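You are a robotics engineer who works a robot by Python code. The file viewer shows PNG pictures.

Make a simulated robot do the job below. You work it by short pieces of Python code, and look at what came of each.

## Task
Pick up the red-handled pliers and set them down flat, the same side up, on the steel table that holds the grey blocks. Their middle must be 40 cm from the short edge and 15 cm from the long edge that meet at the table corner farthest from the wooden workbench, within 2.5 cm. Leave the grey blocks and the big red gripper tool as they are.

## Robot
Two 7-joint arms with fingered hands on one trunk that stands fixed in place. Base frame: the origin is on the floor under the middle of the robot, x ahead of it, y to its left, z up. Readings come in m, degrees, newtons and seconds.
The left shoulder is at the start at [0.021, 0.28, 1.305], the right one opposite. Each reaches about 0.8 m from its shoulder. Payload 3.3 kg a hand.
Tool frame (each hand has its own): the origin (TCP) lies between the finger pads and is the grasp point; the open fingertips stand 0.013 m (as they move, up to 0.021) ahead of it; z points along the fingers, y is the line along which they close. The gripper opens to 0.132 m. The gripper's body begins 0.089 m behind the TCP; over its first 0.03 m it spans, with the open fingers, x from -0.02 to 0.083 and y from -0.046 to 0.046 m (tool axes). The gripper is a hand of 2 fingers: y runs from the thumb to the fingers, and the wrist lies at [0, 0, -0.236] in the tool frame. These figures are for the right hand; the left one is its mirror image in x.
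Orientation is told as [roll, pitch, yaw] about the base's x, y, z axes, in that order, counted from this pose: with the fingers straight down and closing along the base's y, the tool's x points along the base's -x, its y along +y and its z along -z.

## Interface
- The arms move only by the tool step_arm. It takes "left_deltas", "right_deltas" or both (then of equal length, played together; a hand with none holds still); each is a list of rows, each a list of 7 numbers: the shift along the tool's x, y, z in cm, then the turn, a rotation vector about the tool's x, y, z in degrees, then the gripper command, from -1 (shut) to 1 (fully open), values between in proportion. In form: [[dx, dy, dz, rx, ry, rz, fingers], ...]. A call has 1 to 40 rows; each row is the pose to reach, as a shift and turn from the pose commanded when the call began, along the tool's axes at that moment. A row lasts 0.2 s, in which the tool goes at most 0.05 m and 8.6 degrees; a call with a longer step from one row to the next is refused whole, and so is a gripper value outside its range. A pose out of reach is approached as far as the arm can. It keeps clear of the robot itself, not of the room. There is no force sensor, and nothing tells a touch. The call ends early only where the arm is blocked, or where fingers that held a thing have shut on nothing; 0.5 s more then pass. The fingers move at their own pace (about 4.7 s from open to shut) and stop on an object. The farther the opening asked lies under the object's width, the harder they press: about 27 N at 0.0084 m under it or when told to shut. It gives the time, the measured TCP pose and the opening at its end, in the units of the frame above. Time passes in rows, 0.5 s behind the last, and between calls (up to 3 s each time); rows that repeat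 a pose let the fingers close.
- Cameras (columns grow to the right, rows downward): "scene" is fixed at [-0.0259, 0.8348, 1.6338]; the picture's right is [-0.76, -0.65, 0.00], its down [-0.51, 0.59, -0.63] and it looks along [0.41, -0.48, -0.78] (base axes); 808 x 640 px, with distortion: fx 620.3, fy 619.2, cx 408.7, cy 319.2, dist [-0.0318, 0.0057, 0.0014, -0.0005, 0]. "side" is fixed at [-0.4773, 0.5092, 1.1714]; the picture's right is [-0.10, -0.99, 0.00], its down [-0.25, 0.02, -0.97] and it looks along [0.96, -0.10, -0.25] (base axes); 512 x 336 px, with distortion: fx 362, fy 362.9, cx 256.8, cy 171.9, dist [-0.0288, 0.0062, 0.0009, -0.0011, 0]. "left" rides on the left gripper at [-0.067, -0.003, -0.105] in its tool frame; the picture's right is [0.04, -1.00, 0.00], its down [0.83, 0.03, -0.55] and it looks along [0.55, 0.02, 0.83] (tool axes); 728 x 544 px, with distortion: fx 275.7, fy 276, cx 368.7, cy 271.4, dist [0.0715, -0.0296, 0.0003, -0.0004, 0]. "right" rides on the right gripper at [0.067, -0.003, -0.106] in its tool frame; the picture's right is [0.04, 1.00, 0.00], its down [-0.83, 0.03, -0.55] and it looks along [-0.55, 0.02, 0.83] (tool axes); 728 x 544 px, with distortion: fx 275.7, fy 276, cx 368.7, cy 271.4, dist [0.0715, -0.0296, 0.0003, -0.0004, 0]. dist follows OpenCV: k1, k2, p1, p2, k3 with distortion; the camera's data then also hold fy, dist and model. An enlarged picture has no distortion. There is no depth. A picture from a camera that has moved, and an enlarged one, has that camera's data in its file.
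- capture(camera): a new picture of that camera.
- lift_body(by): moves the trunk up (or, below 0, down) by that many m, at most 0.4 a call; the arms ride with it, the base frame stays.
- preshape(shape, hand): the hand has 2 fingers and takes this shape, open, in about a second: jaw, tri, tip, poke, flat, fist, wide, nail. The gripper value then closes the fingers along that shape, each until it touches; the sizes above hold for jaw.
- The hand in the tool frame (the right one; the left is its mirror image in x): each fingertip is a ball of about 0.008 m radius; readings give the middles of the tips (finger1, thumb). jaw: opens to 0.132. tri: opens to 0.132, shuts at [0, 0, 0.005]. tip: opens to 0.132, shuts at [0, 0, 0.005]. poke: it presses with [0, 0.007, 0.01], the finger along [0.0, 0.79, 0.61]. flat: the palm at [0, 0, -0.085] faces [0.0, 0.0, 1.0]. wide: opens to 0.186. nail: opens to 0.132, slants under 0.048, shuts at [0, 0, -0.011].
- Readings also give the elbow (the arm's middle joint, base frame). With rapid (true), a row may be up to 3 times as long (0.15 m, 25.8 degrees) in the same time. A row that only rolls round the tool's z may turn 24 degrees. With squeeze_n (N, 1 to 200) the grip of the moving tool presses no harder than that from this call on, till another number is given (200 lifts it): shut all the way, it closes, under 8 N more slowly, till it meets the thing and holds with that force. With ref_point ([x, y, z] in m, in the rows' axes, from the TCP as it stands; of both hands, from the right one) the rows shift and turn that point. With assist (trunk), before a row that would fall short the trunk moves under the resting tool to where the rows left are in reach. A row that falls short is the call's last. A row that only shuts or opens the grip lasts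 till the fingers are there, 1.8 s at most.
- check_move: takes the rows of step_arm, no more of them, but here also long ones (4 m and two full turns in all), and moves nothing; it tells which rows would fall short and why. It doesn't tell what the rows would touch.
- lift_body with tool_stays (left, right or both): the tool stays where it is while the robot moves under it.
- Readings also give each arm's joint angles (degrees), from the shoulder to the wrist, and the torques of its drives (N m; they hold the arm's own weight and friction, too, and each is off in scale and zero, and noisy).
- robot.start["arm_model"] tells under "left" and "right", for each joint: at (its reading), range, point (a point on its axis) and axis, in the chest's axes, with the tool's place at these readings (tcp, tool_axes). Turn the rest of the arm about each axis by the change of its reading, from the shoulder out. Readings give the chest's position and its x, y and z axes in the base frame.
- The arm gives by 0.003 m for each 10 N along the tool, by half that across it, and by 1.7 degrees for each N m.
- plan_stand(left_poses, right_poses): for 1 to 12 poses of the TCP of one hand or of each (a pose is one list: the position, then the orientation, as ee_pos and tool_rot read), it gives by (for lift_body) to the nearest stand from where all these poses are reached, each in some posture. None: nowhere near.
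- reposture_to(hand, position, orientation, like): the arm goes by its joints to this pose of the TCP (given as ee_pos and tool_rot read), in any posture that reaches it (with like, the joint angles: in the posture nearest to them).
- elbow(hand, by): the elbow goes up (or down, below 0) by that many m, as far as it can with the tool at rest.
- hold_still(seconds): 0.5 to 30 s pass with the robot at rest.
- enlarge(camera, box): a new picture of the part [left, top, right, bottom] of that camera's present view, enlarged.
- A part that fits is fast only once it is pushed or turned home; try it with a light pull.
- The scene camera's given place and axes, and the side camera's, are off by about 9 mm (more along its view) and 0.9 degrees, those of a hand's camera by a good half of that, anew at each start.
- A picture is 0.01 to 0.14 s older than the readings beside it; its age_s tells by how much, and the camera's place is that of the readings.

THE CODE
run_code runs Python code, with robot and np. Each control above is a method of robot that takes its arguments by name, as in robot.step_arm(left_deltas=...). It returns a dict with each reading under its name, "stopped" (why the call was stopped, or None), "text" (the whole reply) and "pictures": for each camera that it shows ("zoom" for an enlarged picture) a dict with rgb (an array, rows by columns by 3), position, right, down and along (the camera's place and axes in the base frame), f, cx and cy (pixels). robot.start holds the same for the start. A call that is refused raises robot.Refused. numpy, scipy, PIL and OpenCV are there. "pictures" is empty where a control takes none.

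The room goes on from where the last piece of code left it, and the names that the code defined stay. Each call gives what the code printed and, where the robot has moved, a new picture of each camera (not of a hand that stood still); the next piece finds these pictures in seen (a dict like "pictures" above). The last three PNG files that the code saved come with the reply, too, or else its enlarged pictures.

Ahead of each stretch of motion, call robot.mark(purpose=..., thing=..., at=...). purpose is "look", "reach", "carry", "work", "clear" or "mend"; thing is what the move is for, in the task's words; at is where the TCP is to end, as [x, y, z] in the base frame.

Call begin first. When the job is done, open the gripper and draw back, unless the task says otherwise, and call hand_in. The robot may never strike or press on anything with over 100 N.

Request:
begin()

```text
The code runs in /workdir/runs/start0.
t: 0.0
left_ee_pos: [0.3572, 0.406, 1.2373]
left_tool_rot: [-0.1, 0.2, 0.0]
left_width: 0.1317
left_shape: jaw
left_fingertips: [[-0.0003, 0.0742, 0.0049], [-0.0003, -0.0745, 0.0048]]
left_joint angles: [142.3, -13.1, 111.9, 94.5, 78.9, 49.2, -76.3]
left_joint torques: [9.78, -1.62, -1.58, -3.51, 0.19, -0.02, -0.03]
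left_elbow: [0.2085, 0.2409, 1.5263]
right_ee_pos: [0.2828, 0.0307, 1.1589]
right_tool_rot: [0.0, -0.1, 0.0]
right_width: 0.1319
right_shape: jaw
right_fingertips: [[-0.0002, 0.074, 0.0048], [-0.0002, -0.0741, 0.0052]]
right_joint angles: [124.8, -14.4, -89.8, 86.7, -82.7, 33.5, 103.3]
right_joint torques: [11.58, 4.15, 4.16, -2.88, -0.1, -0.1, -0.1]
right_elbow: [0.2493, -0.1814, 1.4617]
trunk travel left (down, up): [-0.586, 0.175]
chest position: [0.006, 0.0025, 1.3053]
chest axes: [[1.0, 0.0, -0.0095], [0.0, 1.0, -0.0015], [0.0095, 0.0015, 1.0]]
at 0 s; pictures: scene, right, left, side
```

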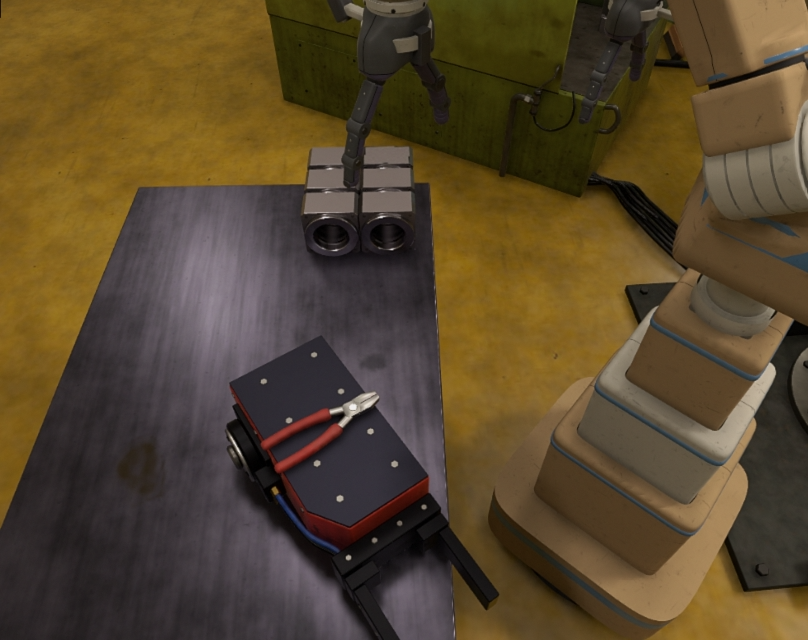

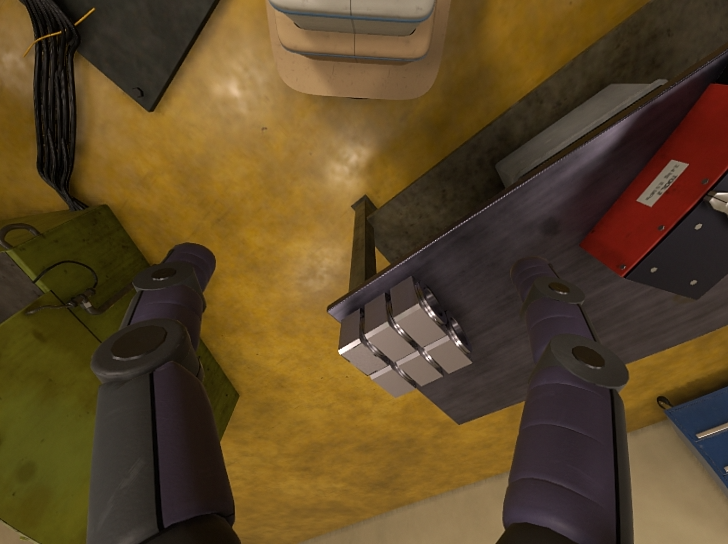

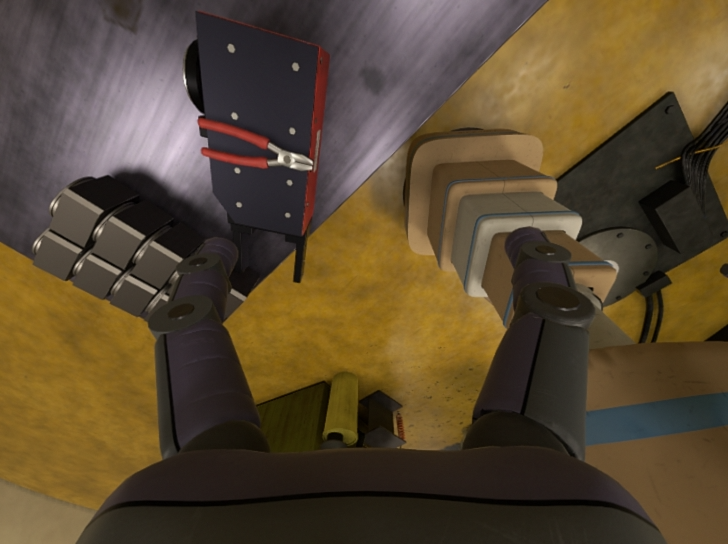

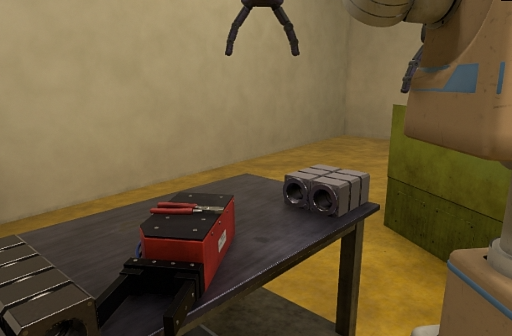

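```python
import numpy as np, cv2
from PIL import Image
s=robot.start
print(s.keys())
for k,v in s['pictures'].items():
    print(k,{a:(b if a!='rgb' else b.shape) for a,b in v.items()})
print(s['arm_model'])
for k in ['right','left','scene']:
    im=Image.fromarray(s['pictures'][k]['rgb']); im.resize((im.width*2,im.height*2),Image.LANCZOS).save(k+'0.png')
```

```text
dict_keys(['stopped', 'text', 't', 'left_ee_pos', 'left_tool_rot', 'left_width', 'left_shape', 'left_fingertips', 'left_joint angles', 'left_joint torques', 'left_elbow', 'right_ee_pos', 'right_tool_rot', 'right_width', 'right_shape', 'right_fingertips', 'right_joint angles', 'right_joint torques', 'right_elbow', 'trunk travel left (down, up)', 'chest position', 'chest axes', 'pictures', 'arm_model'])
scene {'position': array([-0.0259,  0.8348,  1.6338]), 'right': array([-0.7607, -0.6491,  0.    ]), 'down': array([-0.5065,  0.5935, -0.6255]), 'along': array([ 0.406 , -0.4758, -0.7803]), 'f': 620.3, 'cx': 408.7, 'cy': 319.2, 'fy': 619.2, 'dist': array([-0.0318,  0.0057,  0.0014, -0.0005,  0.    ]), 'model': 'radial', 'age_s': 0.036, 'rgb': (640, 808, 3)}
right {'position': array([0.2166, 0.027 , 1.264 ]), 'right': array([-4.190e-02,  9.991e-01, -2.000e-04]), 'down': array([0.8324, 0.035 , 0.5531]), 'along': array([ 0.5525,  0.0229, -0.8331]), 'f': 275.7, 'cx': 368.7, 'cy': 271.4, 'fy': 276.0, 'dist': array([ 0.0715, -0.0296,  0.0003, -0.0004,  0.    ]), 'model': 'radial', 'age_s': 0.031, 'rgb': (544, 728, 3)}
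left {'position': array([0.424 , 0.4041, 1.3428]), 'right': array([-0.0415, -0.9992,  0.0012]), 'down': array([-0.8316,  0.0353,  0.5544]), 'along': array([-0.554 ,  0.022 , -0.8323]), 'f': 275.7, 'cx': 368.7, 'cy': 271.4, 'fy': 276.0, 'dist': array([ 0.0715, -0.0296,  0.0003, -0.0004,  0.    ]), 'model': 'radial', 'age_s': 0.045, 'rgb': (544, 728, 3)}
side {'position': array([-0.4773,  0.5092,  1.1714]), 'right': array([-0.0999, -0.995 ,  0.    ]), 'down': array([-0.2478,  0.0249, -0.9685]), 'along': array([ 0.9637, -0.0967, -0.249 ]), 'f': 362.0, 'cx': 256.8, 'cy': 171.9, 'fy': 362.9, 'dist': array([-0.0288,  0.0062,  0.0009, -0.0011,  0.    ]), 'model': 'radial', 'age_s': 0.032, 'rgb': (336, 512, 3)}
{'left': {'at': [142.25, -13.11, 111.86, 94.5, 78.93, 49.25, -76.28], 'range': [[-66.0, 170.0], [-23.0, 147.0], [-147.0, 147.0], [2.0, 144.0], [-84.0, 84.0], [-115.0, 115.0], [-172.0, 172.0]], 'point': [[0.0157, 0.2122, 0.0013], [0.0157, 0.2783, 0.0013], [0.0675, 0.2584, 0.0688], [0.2006, 0.2375, 0.2244], [0.2926, 0.4151, 0.2225], [0.3452, 0.4025, 0.1769], [0.3459, 0.4026, 0.1219]], 'axis': [[0.0, -1.0, -0.0015], [-0.7927, -0.0009, 0.6096], [-0.5937, 0.2279, -0.7717], [-0.6843, 0.3616, 0.6332], [-0.6251, 0.1562, -0.7647], [0.2371, 0.9715, 0.0046], [-0.0119, -0.0018, 0.9999]], 'slides': [False, False, False, False, False, False, False], 'tcp': [0.348, 0.4029, -0.0595], 'tool_axes': [[-0.9999, 0.0, -0.0119], [0.0, 1.0, 0.0018], [0.0119, 0.0018, -0.9999]]}, 'right': {'at': [124.84, -14.36, -89.78, 86.69, -82.71, 33.49, 103.27], 'range': [[-66.0, 170.0], [-23.0, 147.0], [-147.0, 147.0], [2.0, 144.0], [-84.0, 84.0], [-115.0, 115.0], [-172.0, 172.0]], 'point': [[0.0157, -0.2161, 0.0006], [0.0157, -0.2821, 0.0005], [0.085, -0.2605, 0.0491], [0.2409, -0.1827, 0.1586], [0.2321, 0.0171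, 0.1537], [0.2709, 0.0262, 0.0952], [0.2717, 0.0264, 0.0402]], 'axis': [[0.0, -1.0, -0.0015], [0.5739, 0.0012, -0.8189], [0.7933, 0.2472, 0.5564], [-0.5732, -0.0049, 0.8194], [0.8038, 0.1909, 0.5634], [-0.2306, 0.9731, -0.0007], [0.0138, 0.0025, -0.9999]], 'slides': [False, False, False, False, False, False, False], 'tcp': [0.2742, 0.0268, -0.1411], 'tool_axes': [[-0.9999, -0.001, -0.0138], [-0.001, 1.0, 0.0025], [0.0138, 0.0025, -0.9999]]}}
at 0 s; pictures: right0.png, left0.png, scene0.png
```

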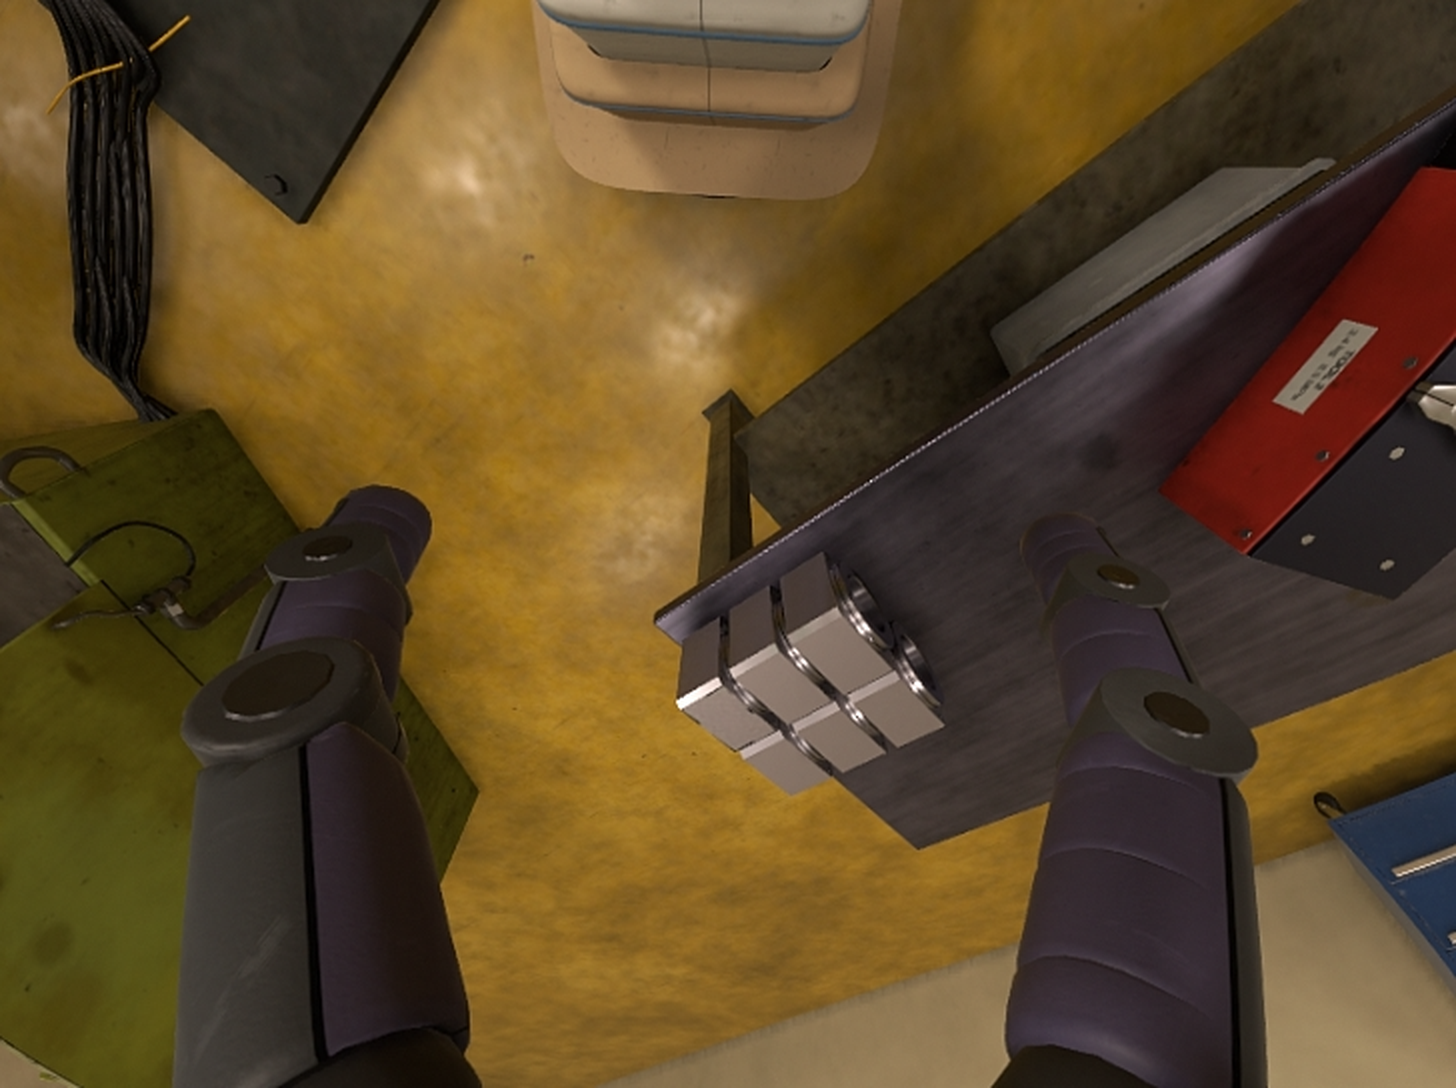

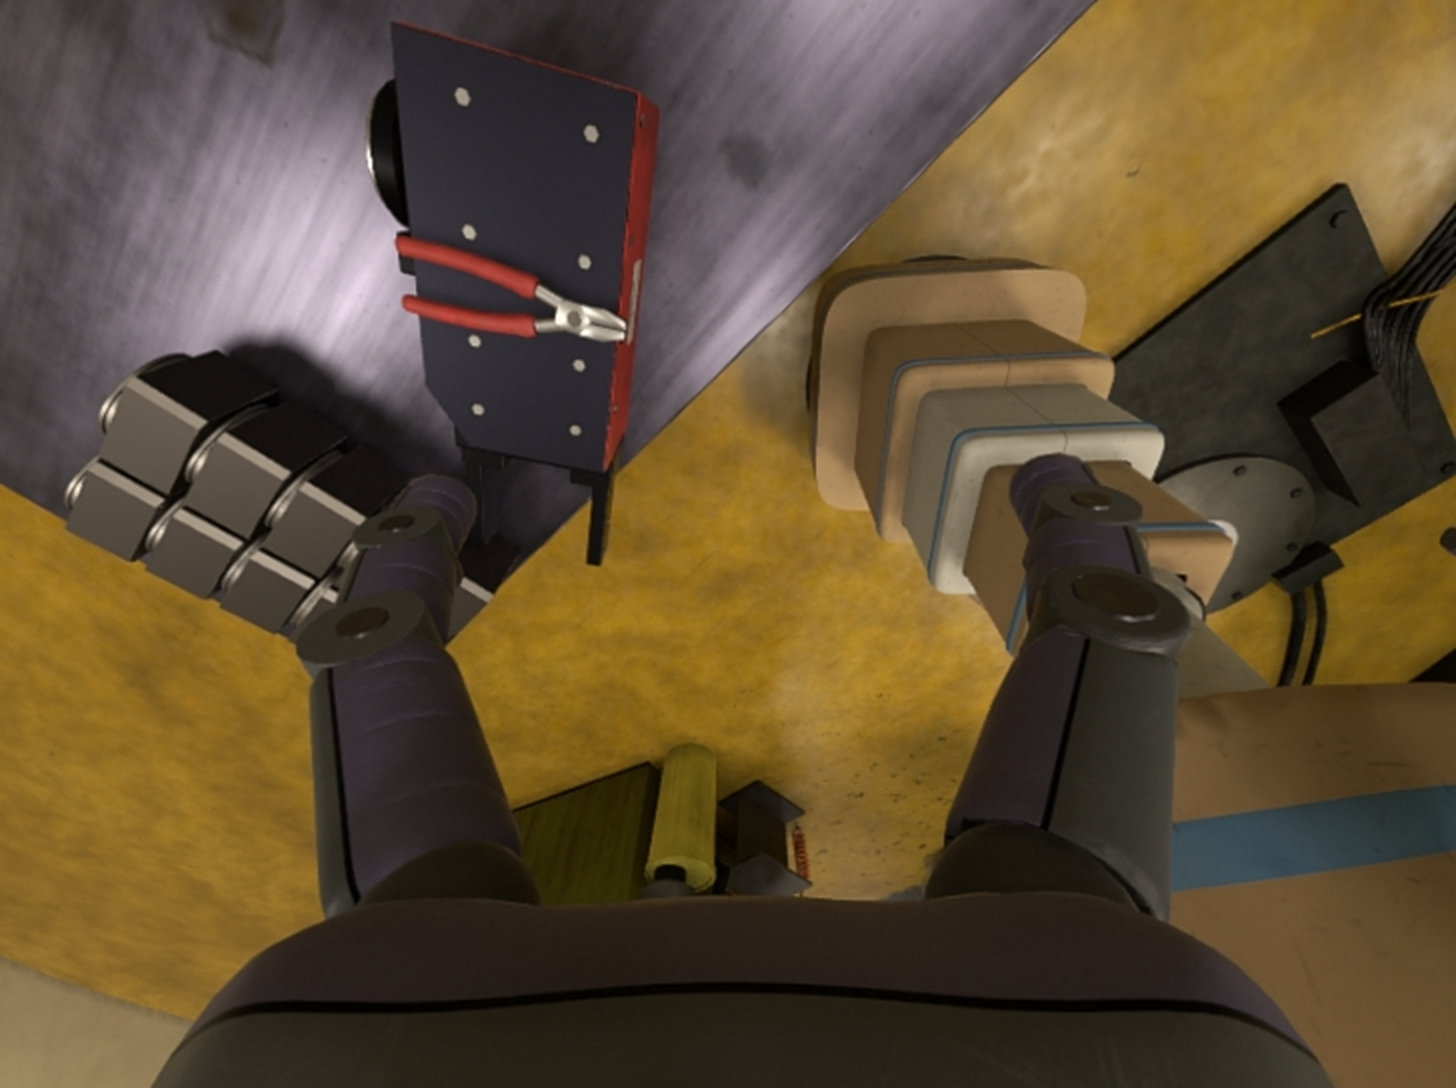

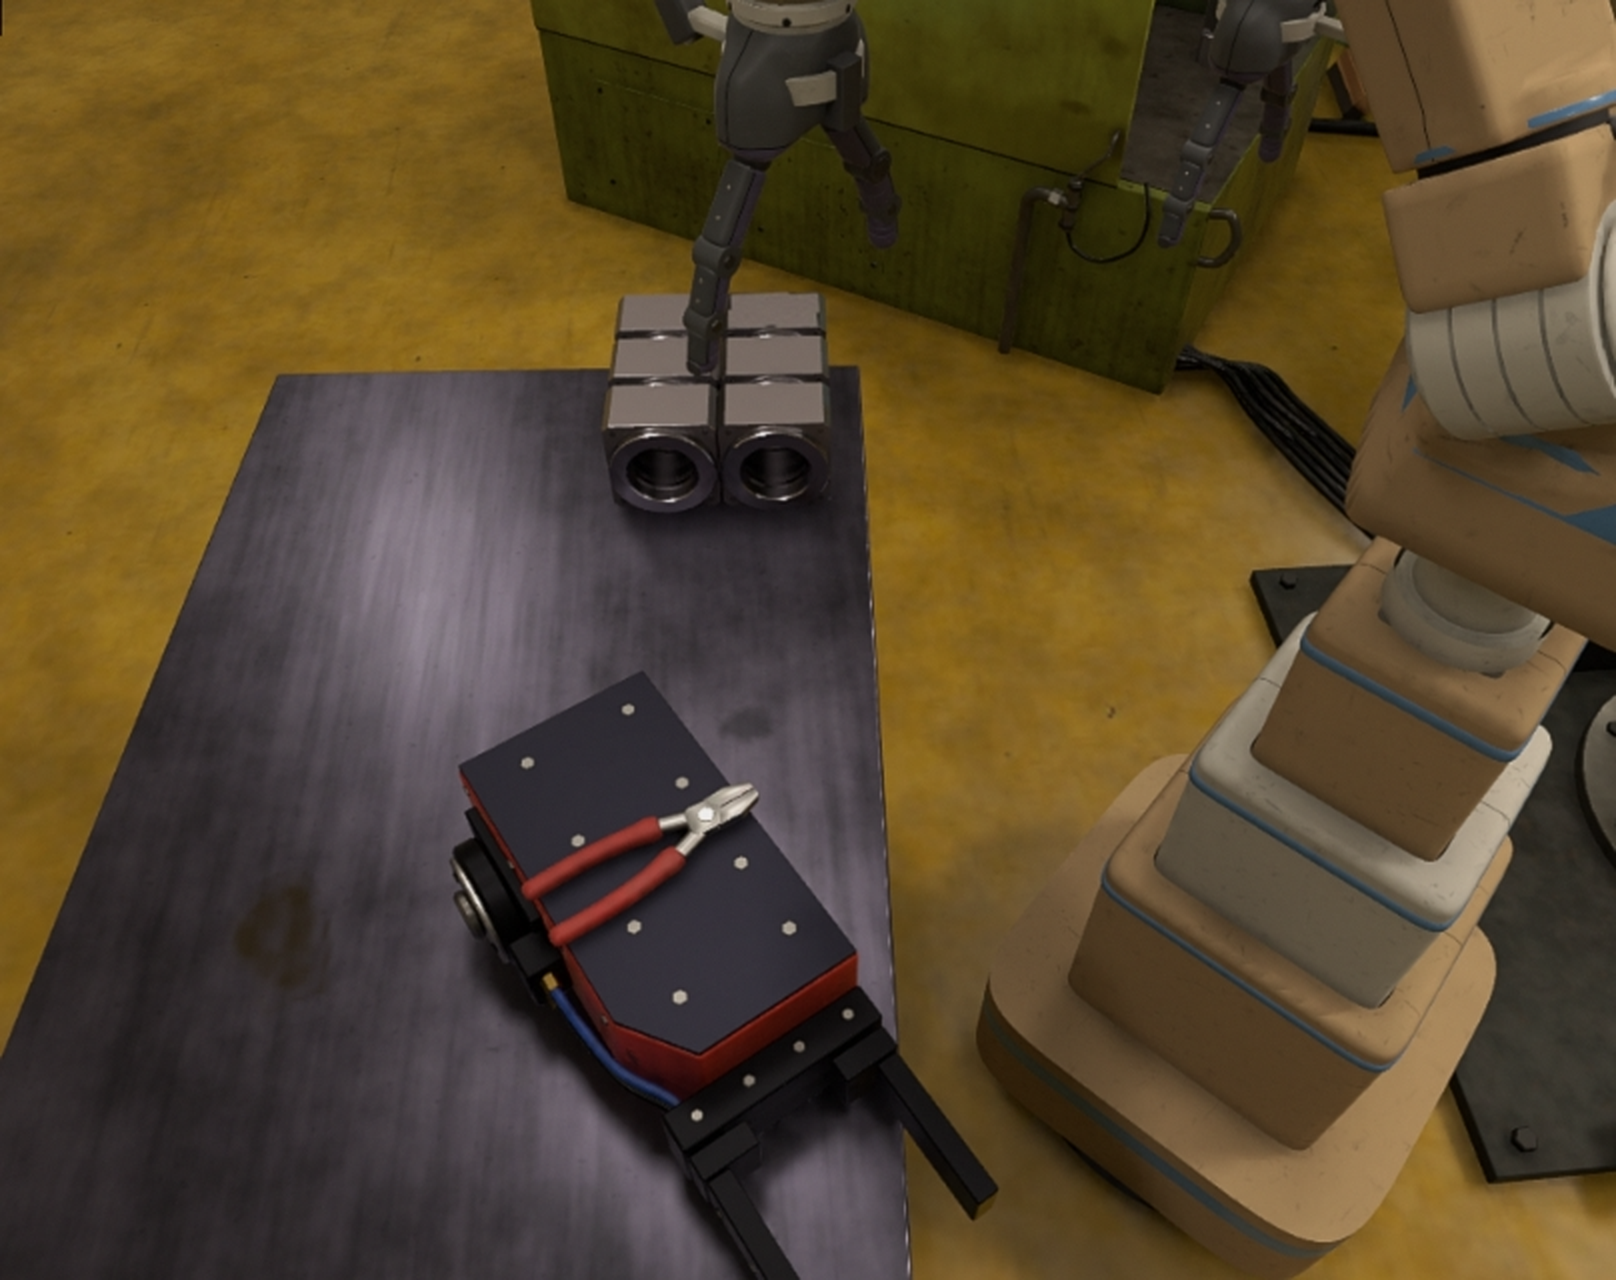

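```python
def zoom(cam,box,name):
    r=robot.enlarge(camera=cam,box=box)
    p=r['pictures']['zoom']
    Image.fromarray(p['rgb']).save(name)
    return p
z1=zoom('scene',[620,0,760,110],'z1.png')
z2=zoom('left',[230,340,500,480],'z2.png')
z3=zoom('left',[560,200,728,380],'z3.png')
print({a:(b if a!='rgb' else b.shape) for a,b in z1.items()})
```

```text
{'position': array([-0.0259,  0.8348,  1.6338]), 'right': array([-0.7607, -0.6491,  0.    ]), 'down': array([-0.5065,  0.5935, -0.6255]), 'along': array([ 0.406 , -0.4758, -0.7803]), 'f': 3450.6, 'cx': -1185.9, 'cy': 1817.6, 'age_s': 0.036, 'rgb': (641, 808, 3)}
at 0 s; pictures: z1.png, z2.png, z3.png
```

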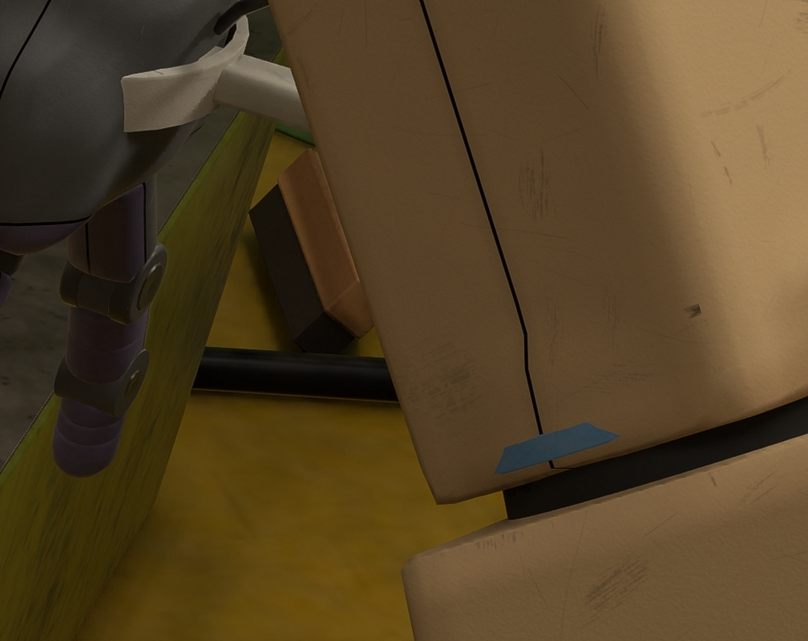

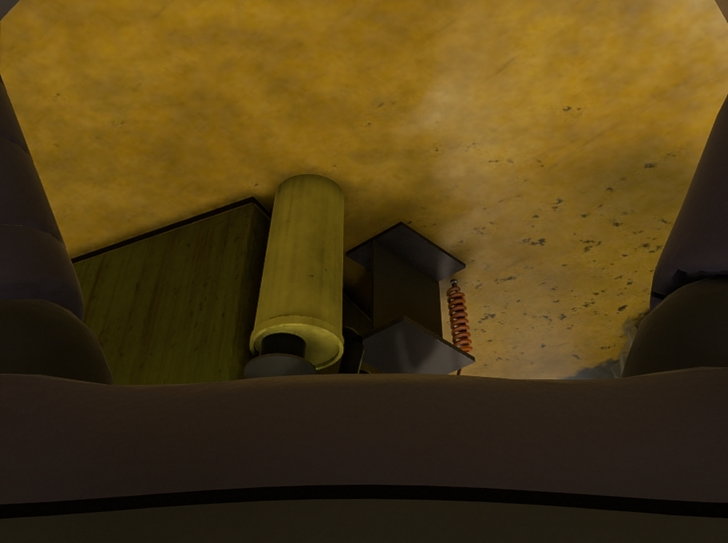

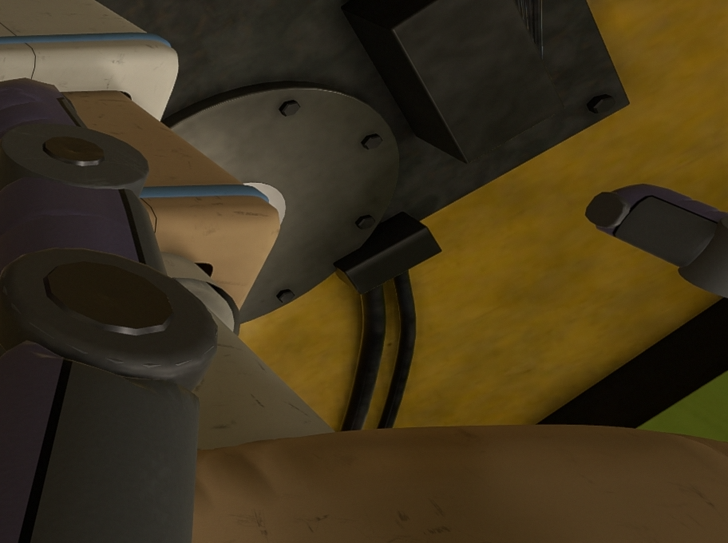

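```python
P0=s['pictures']
def ray(p,uv):
    K=np.array([[p['f'],0,p['cx']],[0,p.get('fy',p['f']),p['cy']],[0,0,1.]])
    d=np.array(p.get('dist',np.zeros(5)),float)
    xy=cv2.undistortPointsIter(np.array([[uv]],float),K,d,None,None,(cv2.TERM_CRITERIA_COUNT|cv2.TERM_CRITERIA_EPS,100,1e-10))[0,0]
    v=xy[0]*np.array(p['right'])+xy[1]*np.array(p['down'])+np.array(p['along'])
    return np.array(p['position']),v/np.linalg.norm(v)
def proj(p,X):
    X=np.atleast_2d(X)-p['position']
    z=X@p['along']; x=X@p['right']/z; y=X@p['down']/z
    k1,k2,p1,p2,k3=p.get('dist',np.zeros(5))
    r2=x*x+y*y; g=1+k1*r2+k2*r2*r2
    xd=x*g+2*p1*x*y+p2*(r2+2*x*x); yd=y*g+p1*(r2+2*y*y)+2*p2*x*y
    return np.c_[p['f']*xd+p['cx'],p.get('fy',p['f'])*yd+p['cy']],z,r2
def onz(p,uv,z):
    o,v=ray(p,uv); return o+v*(z-o[2])/v[2]
def tri(obs):
    A=np.zeros((3,3));b=np.zeros(3);R=[]
    for p,uv in obs:
        o,v=ray(p,uv);M=np.eye(3)-np.outer(v,v);A+=M;b+=M@o;R.append((o,M))
    X=np.linalg.solve(A,b)
    return X,[round(float(np.linalg.norm(M@(X-o))),4) for o,M in R]
np.set_printoptions(precision=4,suppress=True)
print('near corner',tri([(P0['scene'],(429.5,183)),(P0['right'],(327,311)),(P0['side'],(379,204))]))
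print('far corner',tri([(P0['scene'],(138.5,187)),(P0['right'],(459,424)),(P0['side'],(246,174))]))
print('pivot',tri([(P0['scene'],(353,407.5)),(P0['left'],(287,159))]))
print('h1',tri([(P0['scene'],(264,445)),(P0['left'],(200,122))]))
print('h2',tri([(P0['scene'],(278,468)),(P0['left'],(203,151.5))]))
# floor map
N=900;ext=4.5
xs=np.linspace(ext,-ext,N);ys=np.linspace(ext,-ext,N)
XX,YY=np.meshgrid(xs,ys,indexing='ij')
pts=np.c_[XX.ravel(),YY.ravel(),np.zeros(N*N)]
def ortho(p,pts,shape):
    uv,z,r2=proj(p,pts);h,w=p['rgb'].shape[:2]
    ok=(z>0)&(r2<3.2)&(uv[:,0]>=0)&(uv[:,0]<w-1)&(uv[:,1]>=0)&(uv[:,1]<h-1)
    uv[~ok]=-10
    return cv2.remap(p['rgb'],uv[:,0].reshape(shape).astype('f4'),uv[:,1].reshape(shape).astype('f4'),cv2.INTER_LINEAR)
ims=[]
for k in ['scene','side','left','right']:
    im=ortho(P0[k],pts,(N,N)).copy()
    for g in range(-4,5):
        c=int((ext-g)/(2*ext)*N); cv2.line(im,(c,0),(c,N),(90,90,255) if g==0 else (70,70,70),1);cv2.line(im,(0,c),(N,c),(90,90,255) if g==0 else (70,70,70),1)
    ims.append(im)
Image.fromarray(np.vstack([np.hstack(ims[:2]),np.hstack(ims[2:])])).save('floor.png')
```

```text
near corner (array([ 0.6743, -0.0481,  0.7422]), [0.0137, 0.0123, 0.009])
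far corner (array([1.1771, 0.387 , 0.7335]), [0.0117, 0.0118, 0.0077])
pivot (array([0.3297, 0.54  , 0.8643]), [0.0003, 0.0003])
h1 (array([0.3841, 0.6609, 0.8588]), [0.0006, 0.0006])
h2 (array([0.3435, 0.6717, 0.8598]), [0.0005, 0.0005])
at 0 s; pictures: floor.png
```

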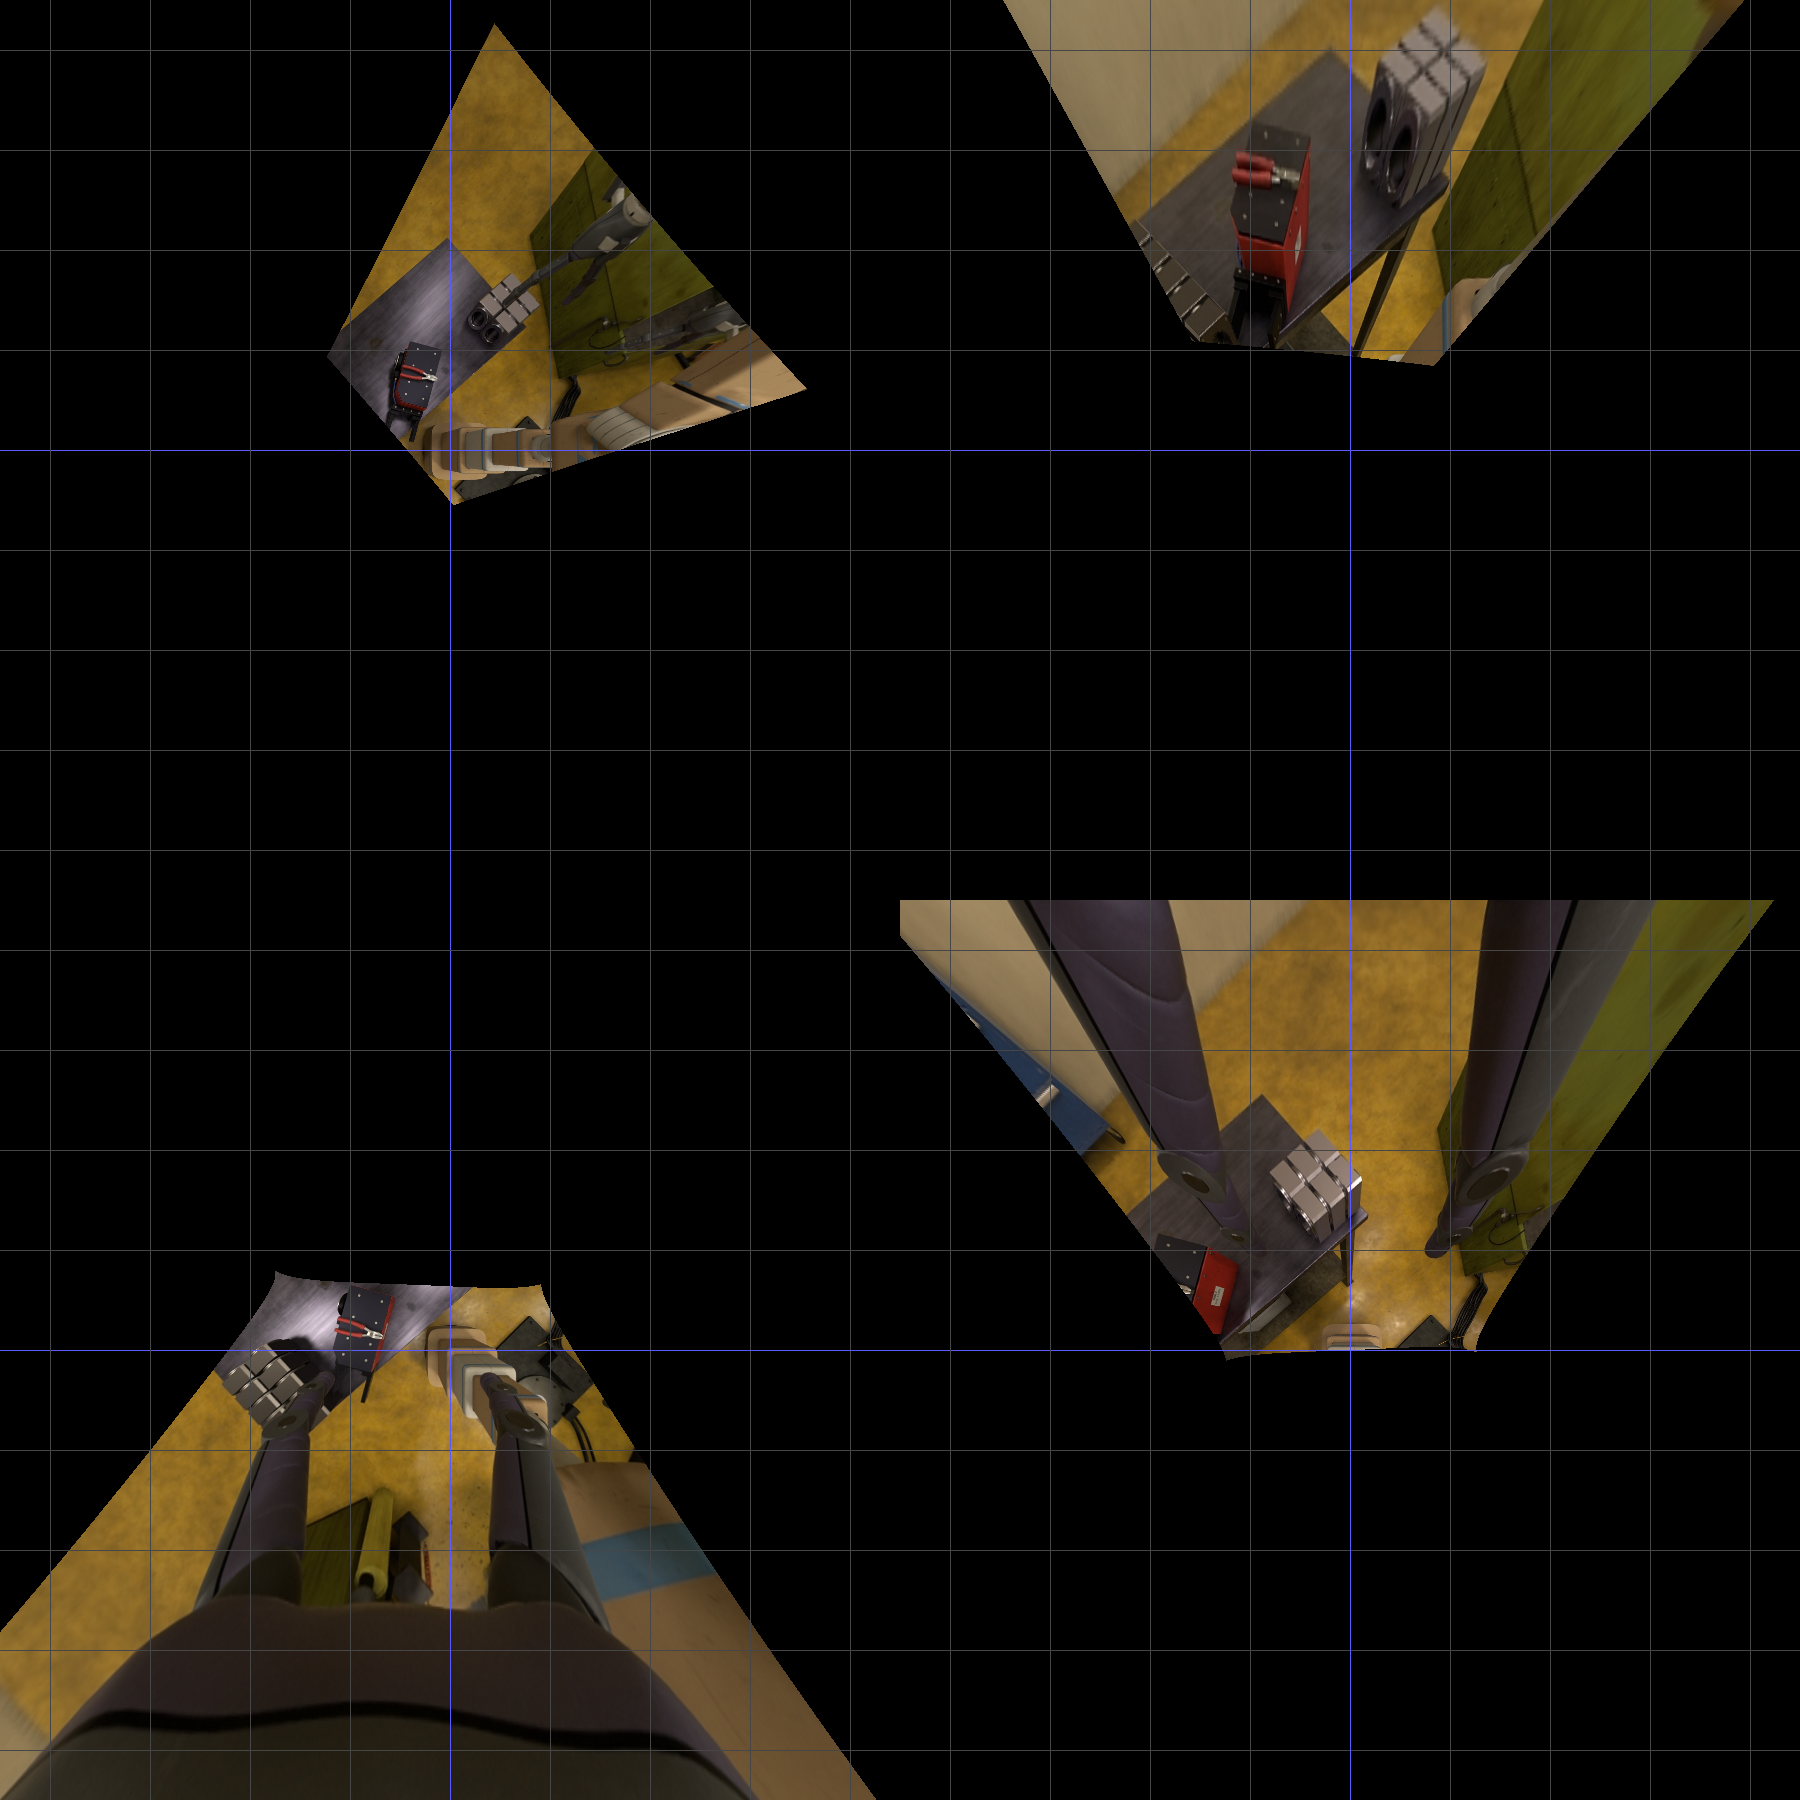

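```python
zs=zoom('scene',[245,365,395,485],'z1.png')
zl=zoom('left',[185,90,325,195],'z2.png')
zd=zoom('side',[135,180,245,250],'z3.png')
```

```text
at 0 s; pictures: z1.png, z2.png, z3.png
```

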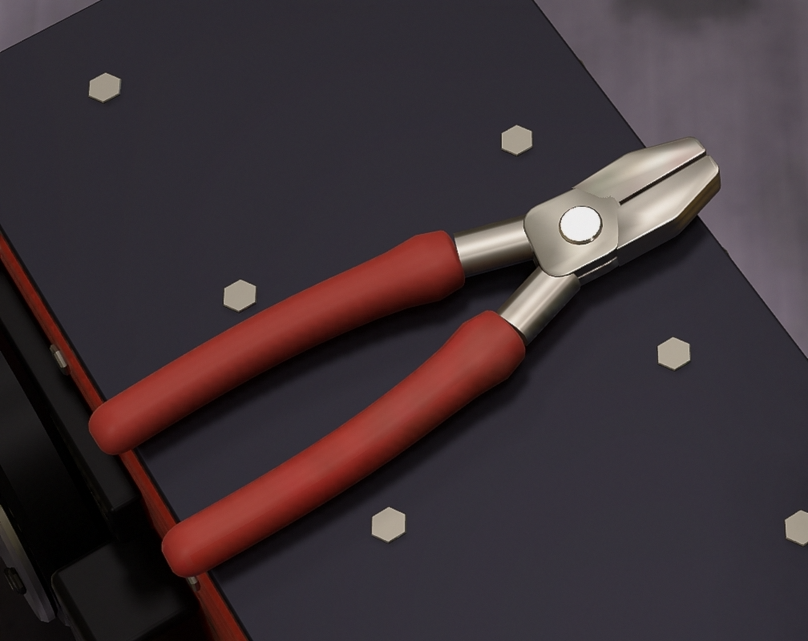

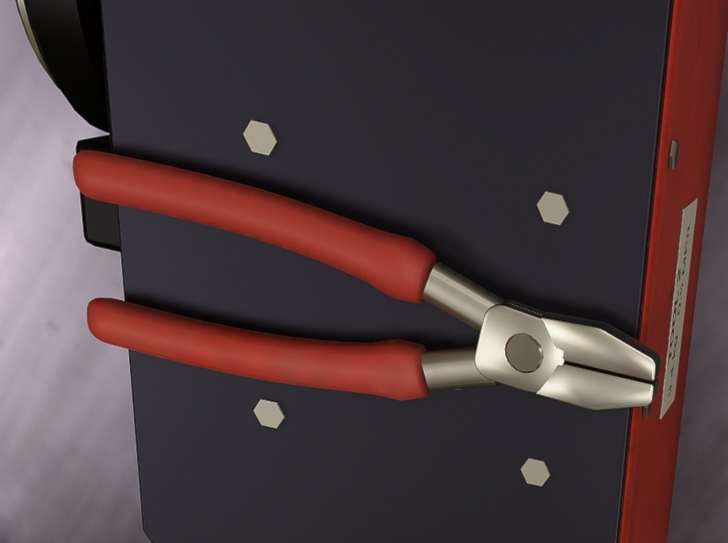

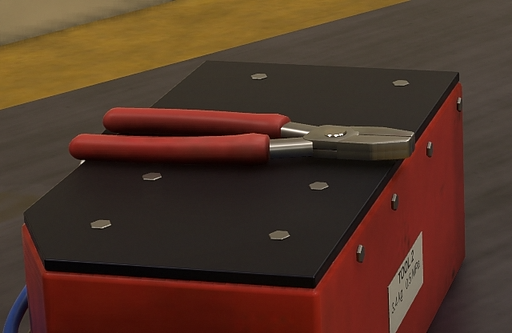

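```python
Z={}
def zz(cam,c,hw,key):
    W,H={'scene':(808,640),'side':(512,336),'left':(728,544),'right':(728,544)}[cam]
    hh=hw*H/W
    l=int(np.clip(c[0]-hw,0,W-2*hw));t=int(np.clip(c[1]-hh,0,H-2*hh))
    p=robot.enlarge(camera=cam,box=[l,t,int(l+2*hw),int(t+2*hh)])['pictures']['zoom'];p['cam']=cam;Z[key]=p
    Image.fromarray(p['rgb']).save(key+'.png');return p
zz('scene',(390,200),70,'s_near');zz('right',(380,350),90,'r_near');zz('side',(335,195),55,'d_near')
```

```text
at 0 s; pictures: s_near.png, r_near.png, d_near.png
```

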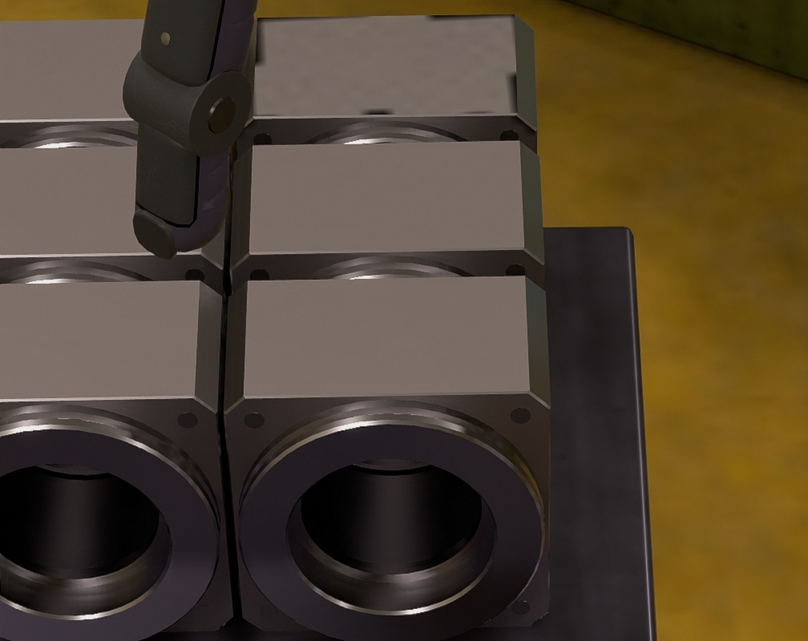

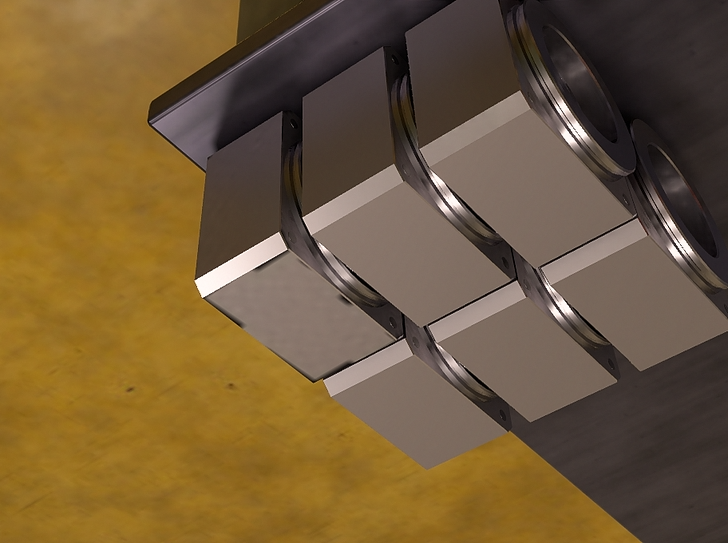

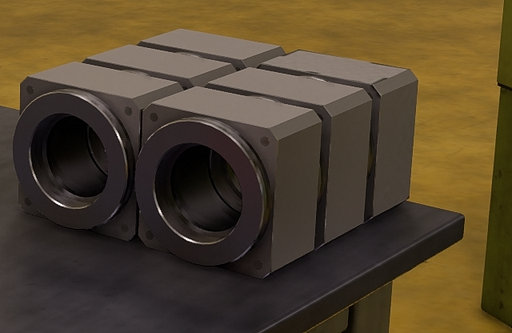

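```python
zz('scene',(150,200),70,'s_far');zz('right',(460,410),62,'r_far');zz('side',(215,200),55,'d_far')
```

```text
at 0 s; pictures: s_far.png, r_far.png, d_far.png
```

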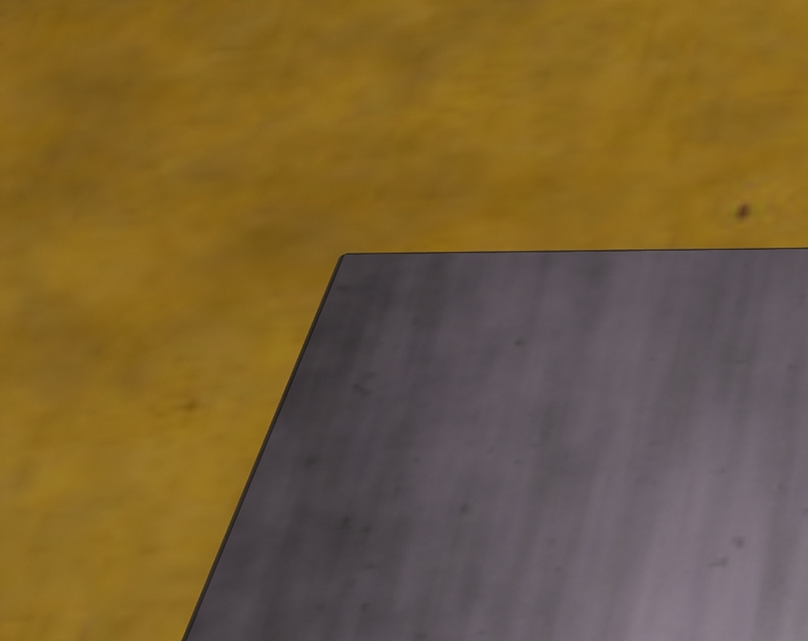

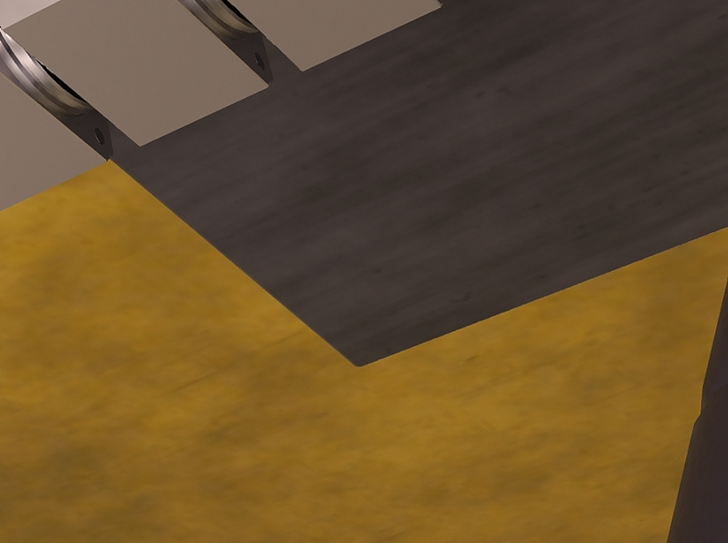

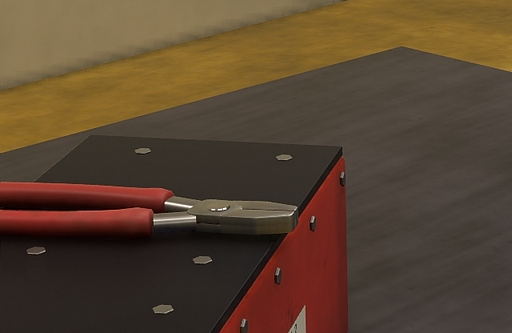

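```python
zz('scene',(330,435),130,'s_top');zz('right',(660,240),68,'r_top');zz('left',(265,125),165,'l_top')
```

```text
at 0 s; pictures: s_top.png, r_top.png, l_top.png
```

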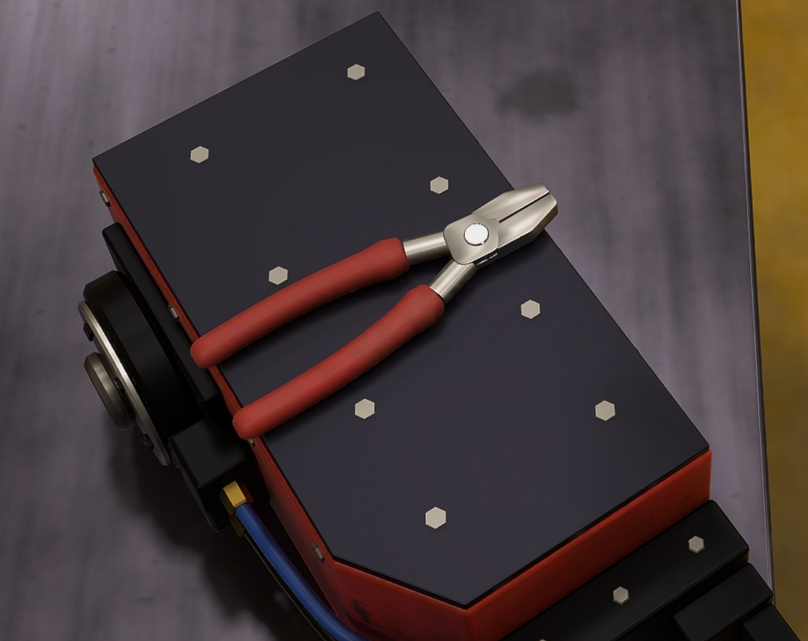

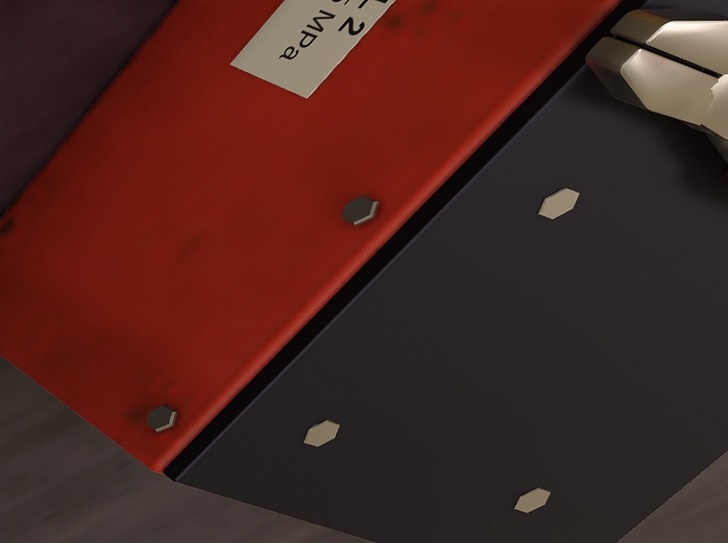

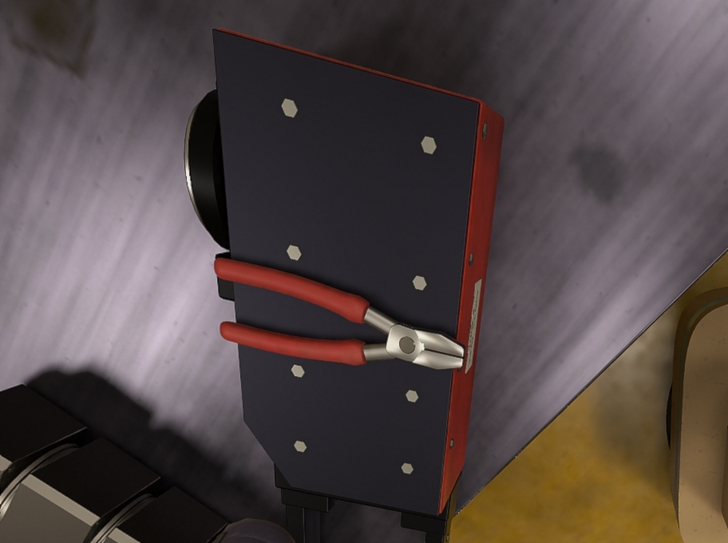

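```python
zz('scene',(600,320),75,'s_fl');zz('right',(200,100),85,'r_fl');zz('left',(620,100),75,'l_fl')
```

```text
at 0 s; pictures: s_fl.png, r_fl.png, l_fl.png
```

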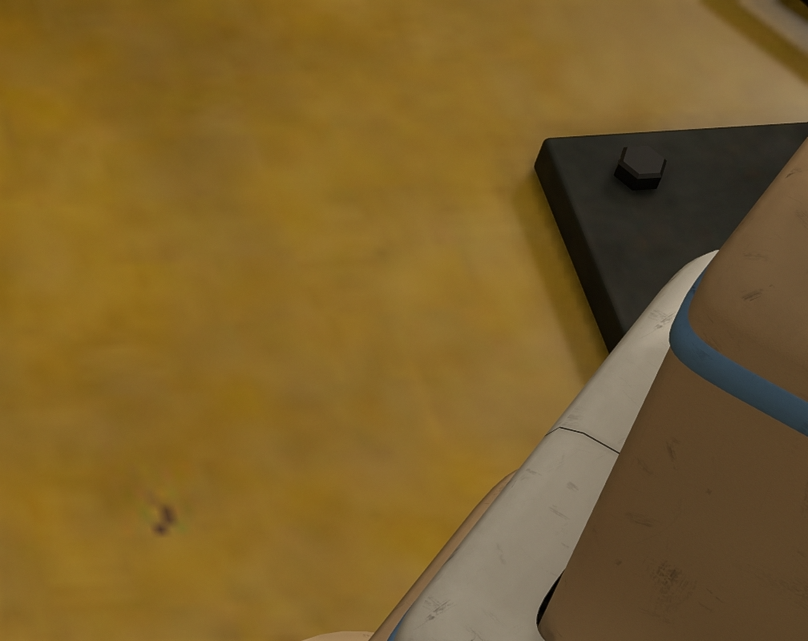

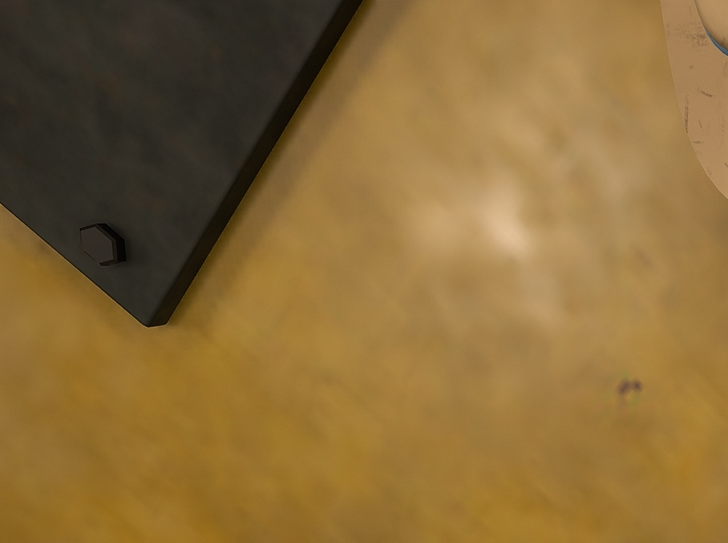

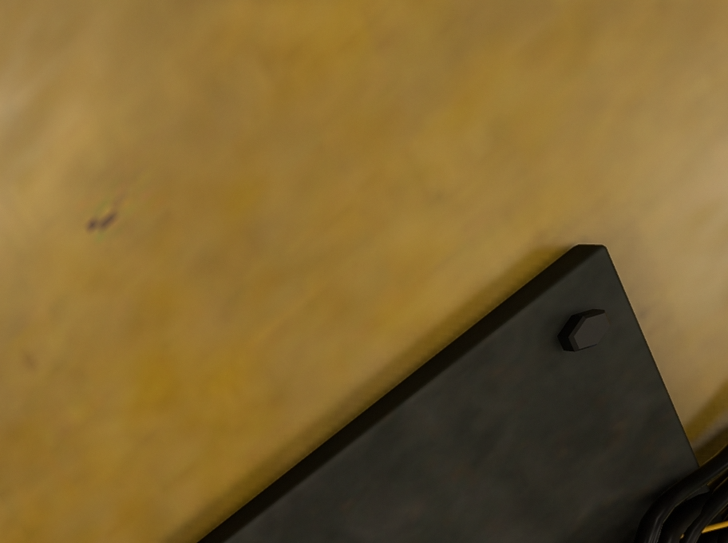

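```python
zz('scene',(395,140),75,'s_lh');zz('scene',(610,85),70,'s_rh');zz('side',(262,35),48,'d_lh')
```

```text
at 0 s; pictures: s_lh.png, s_rh.png, d_lh.png
```

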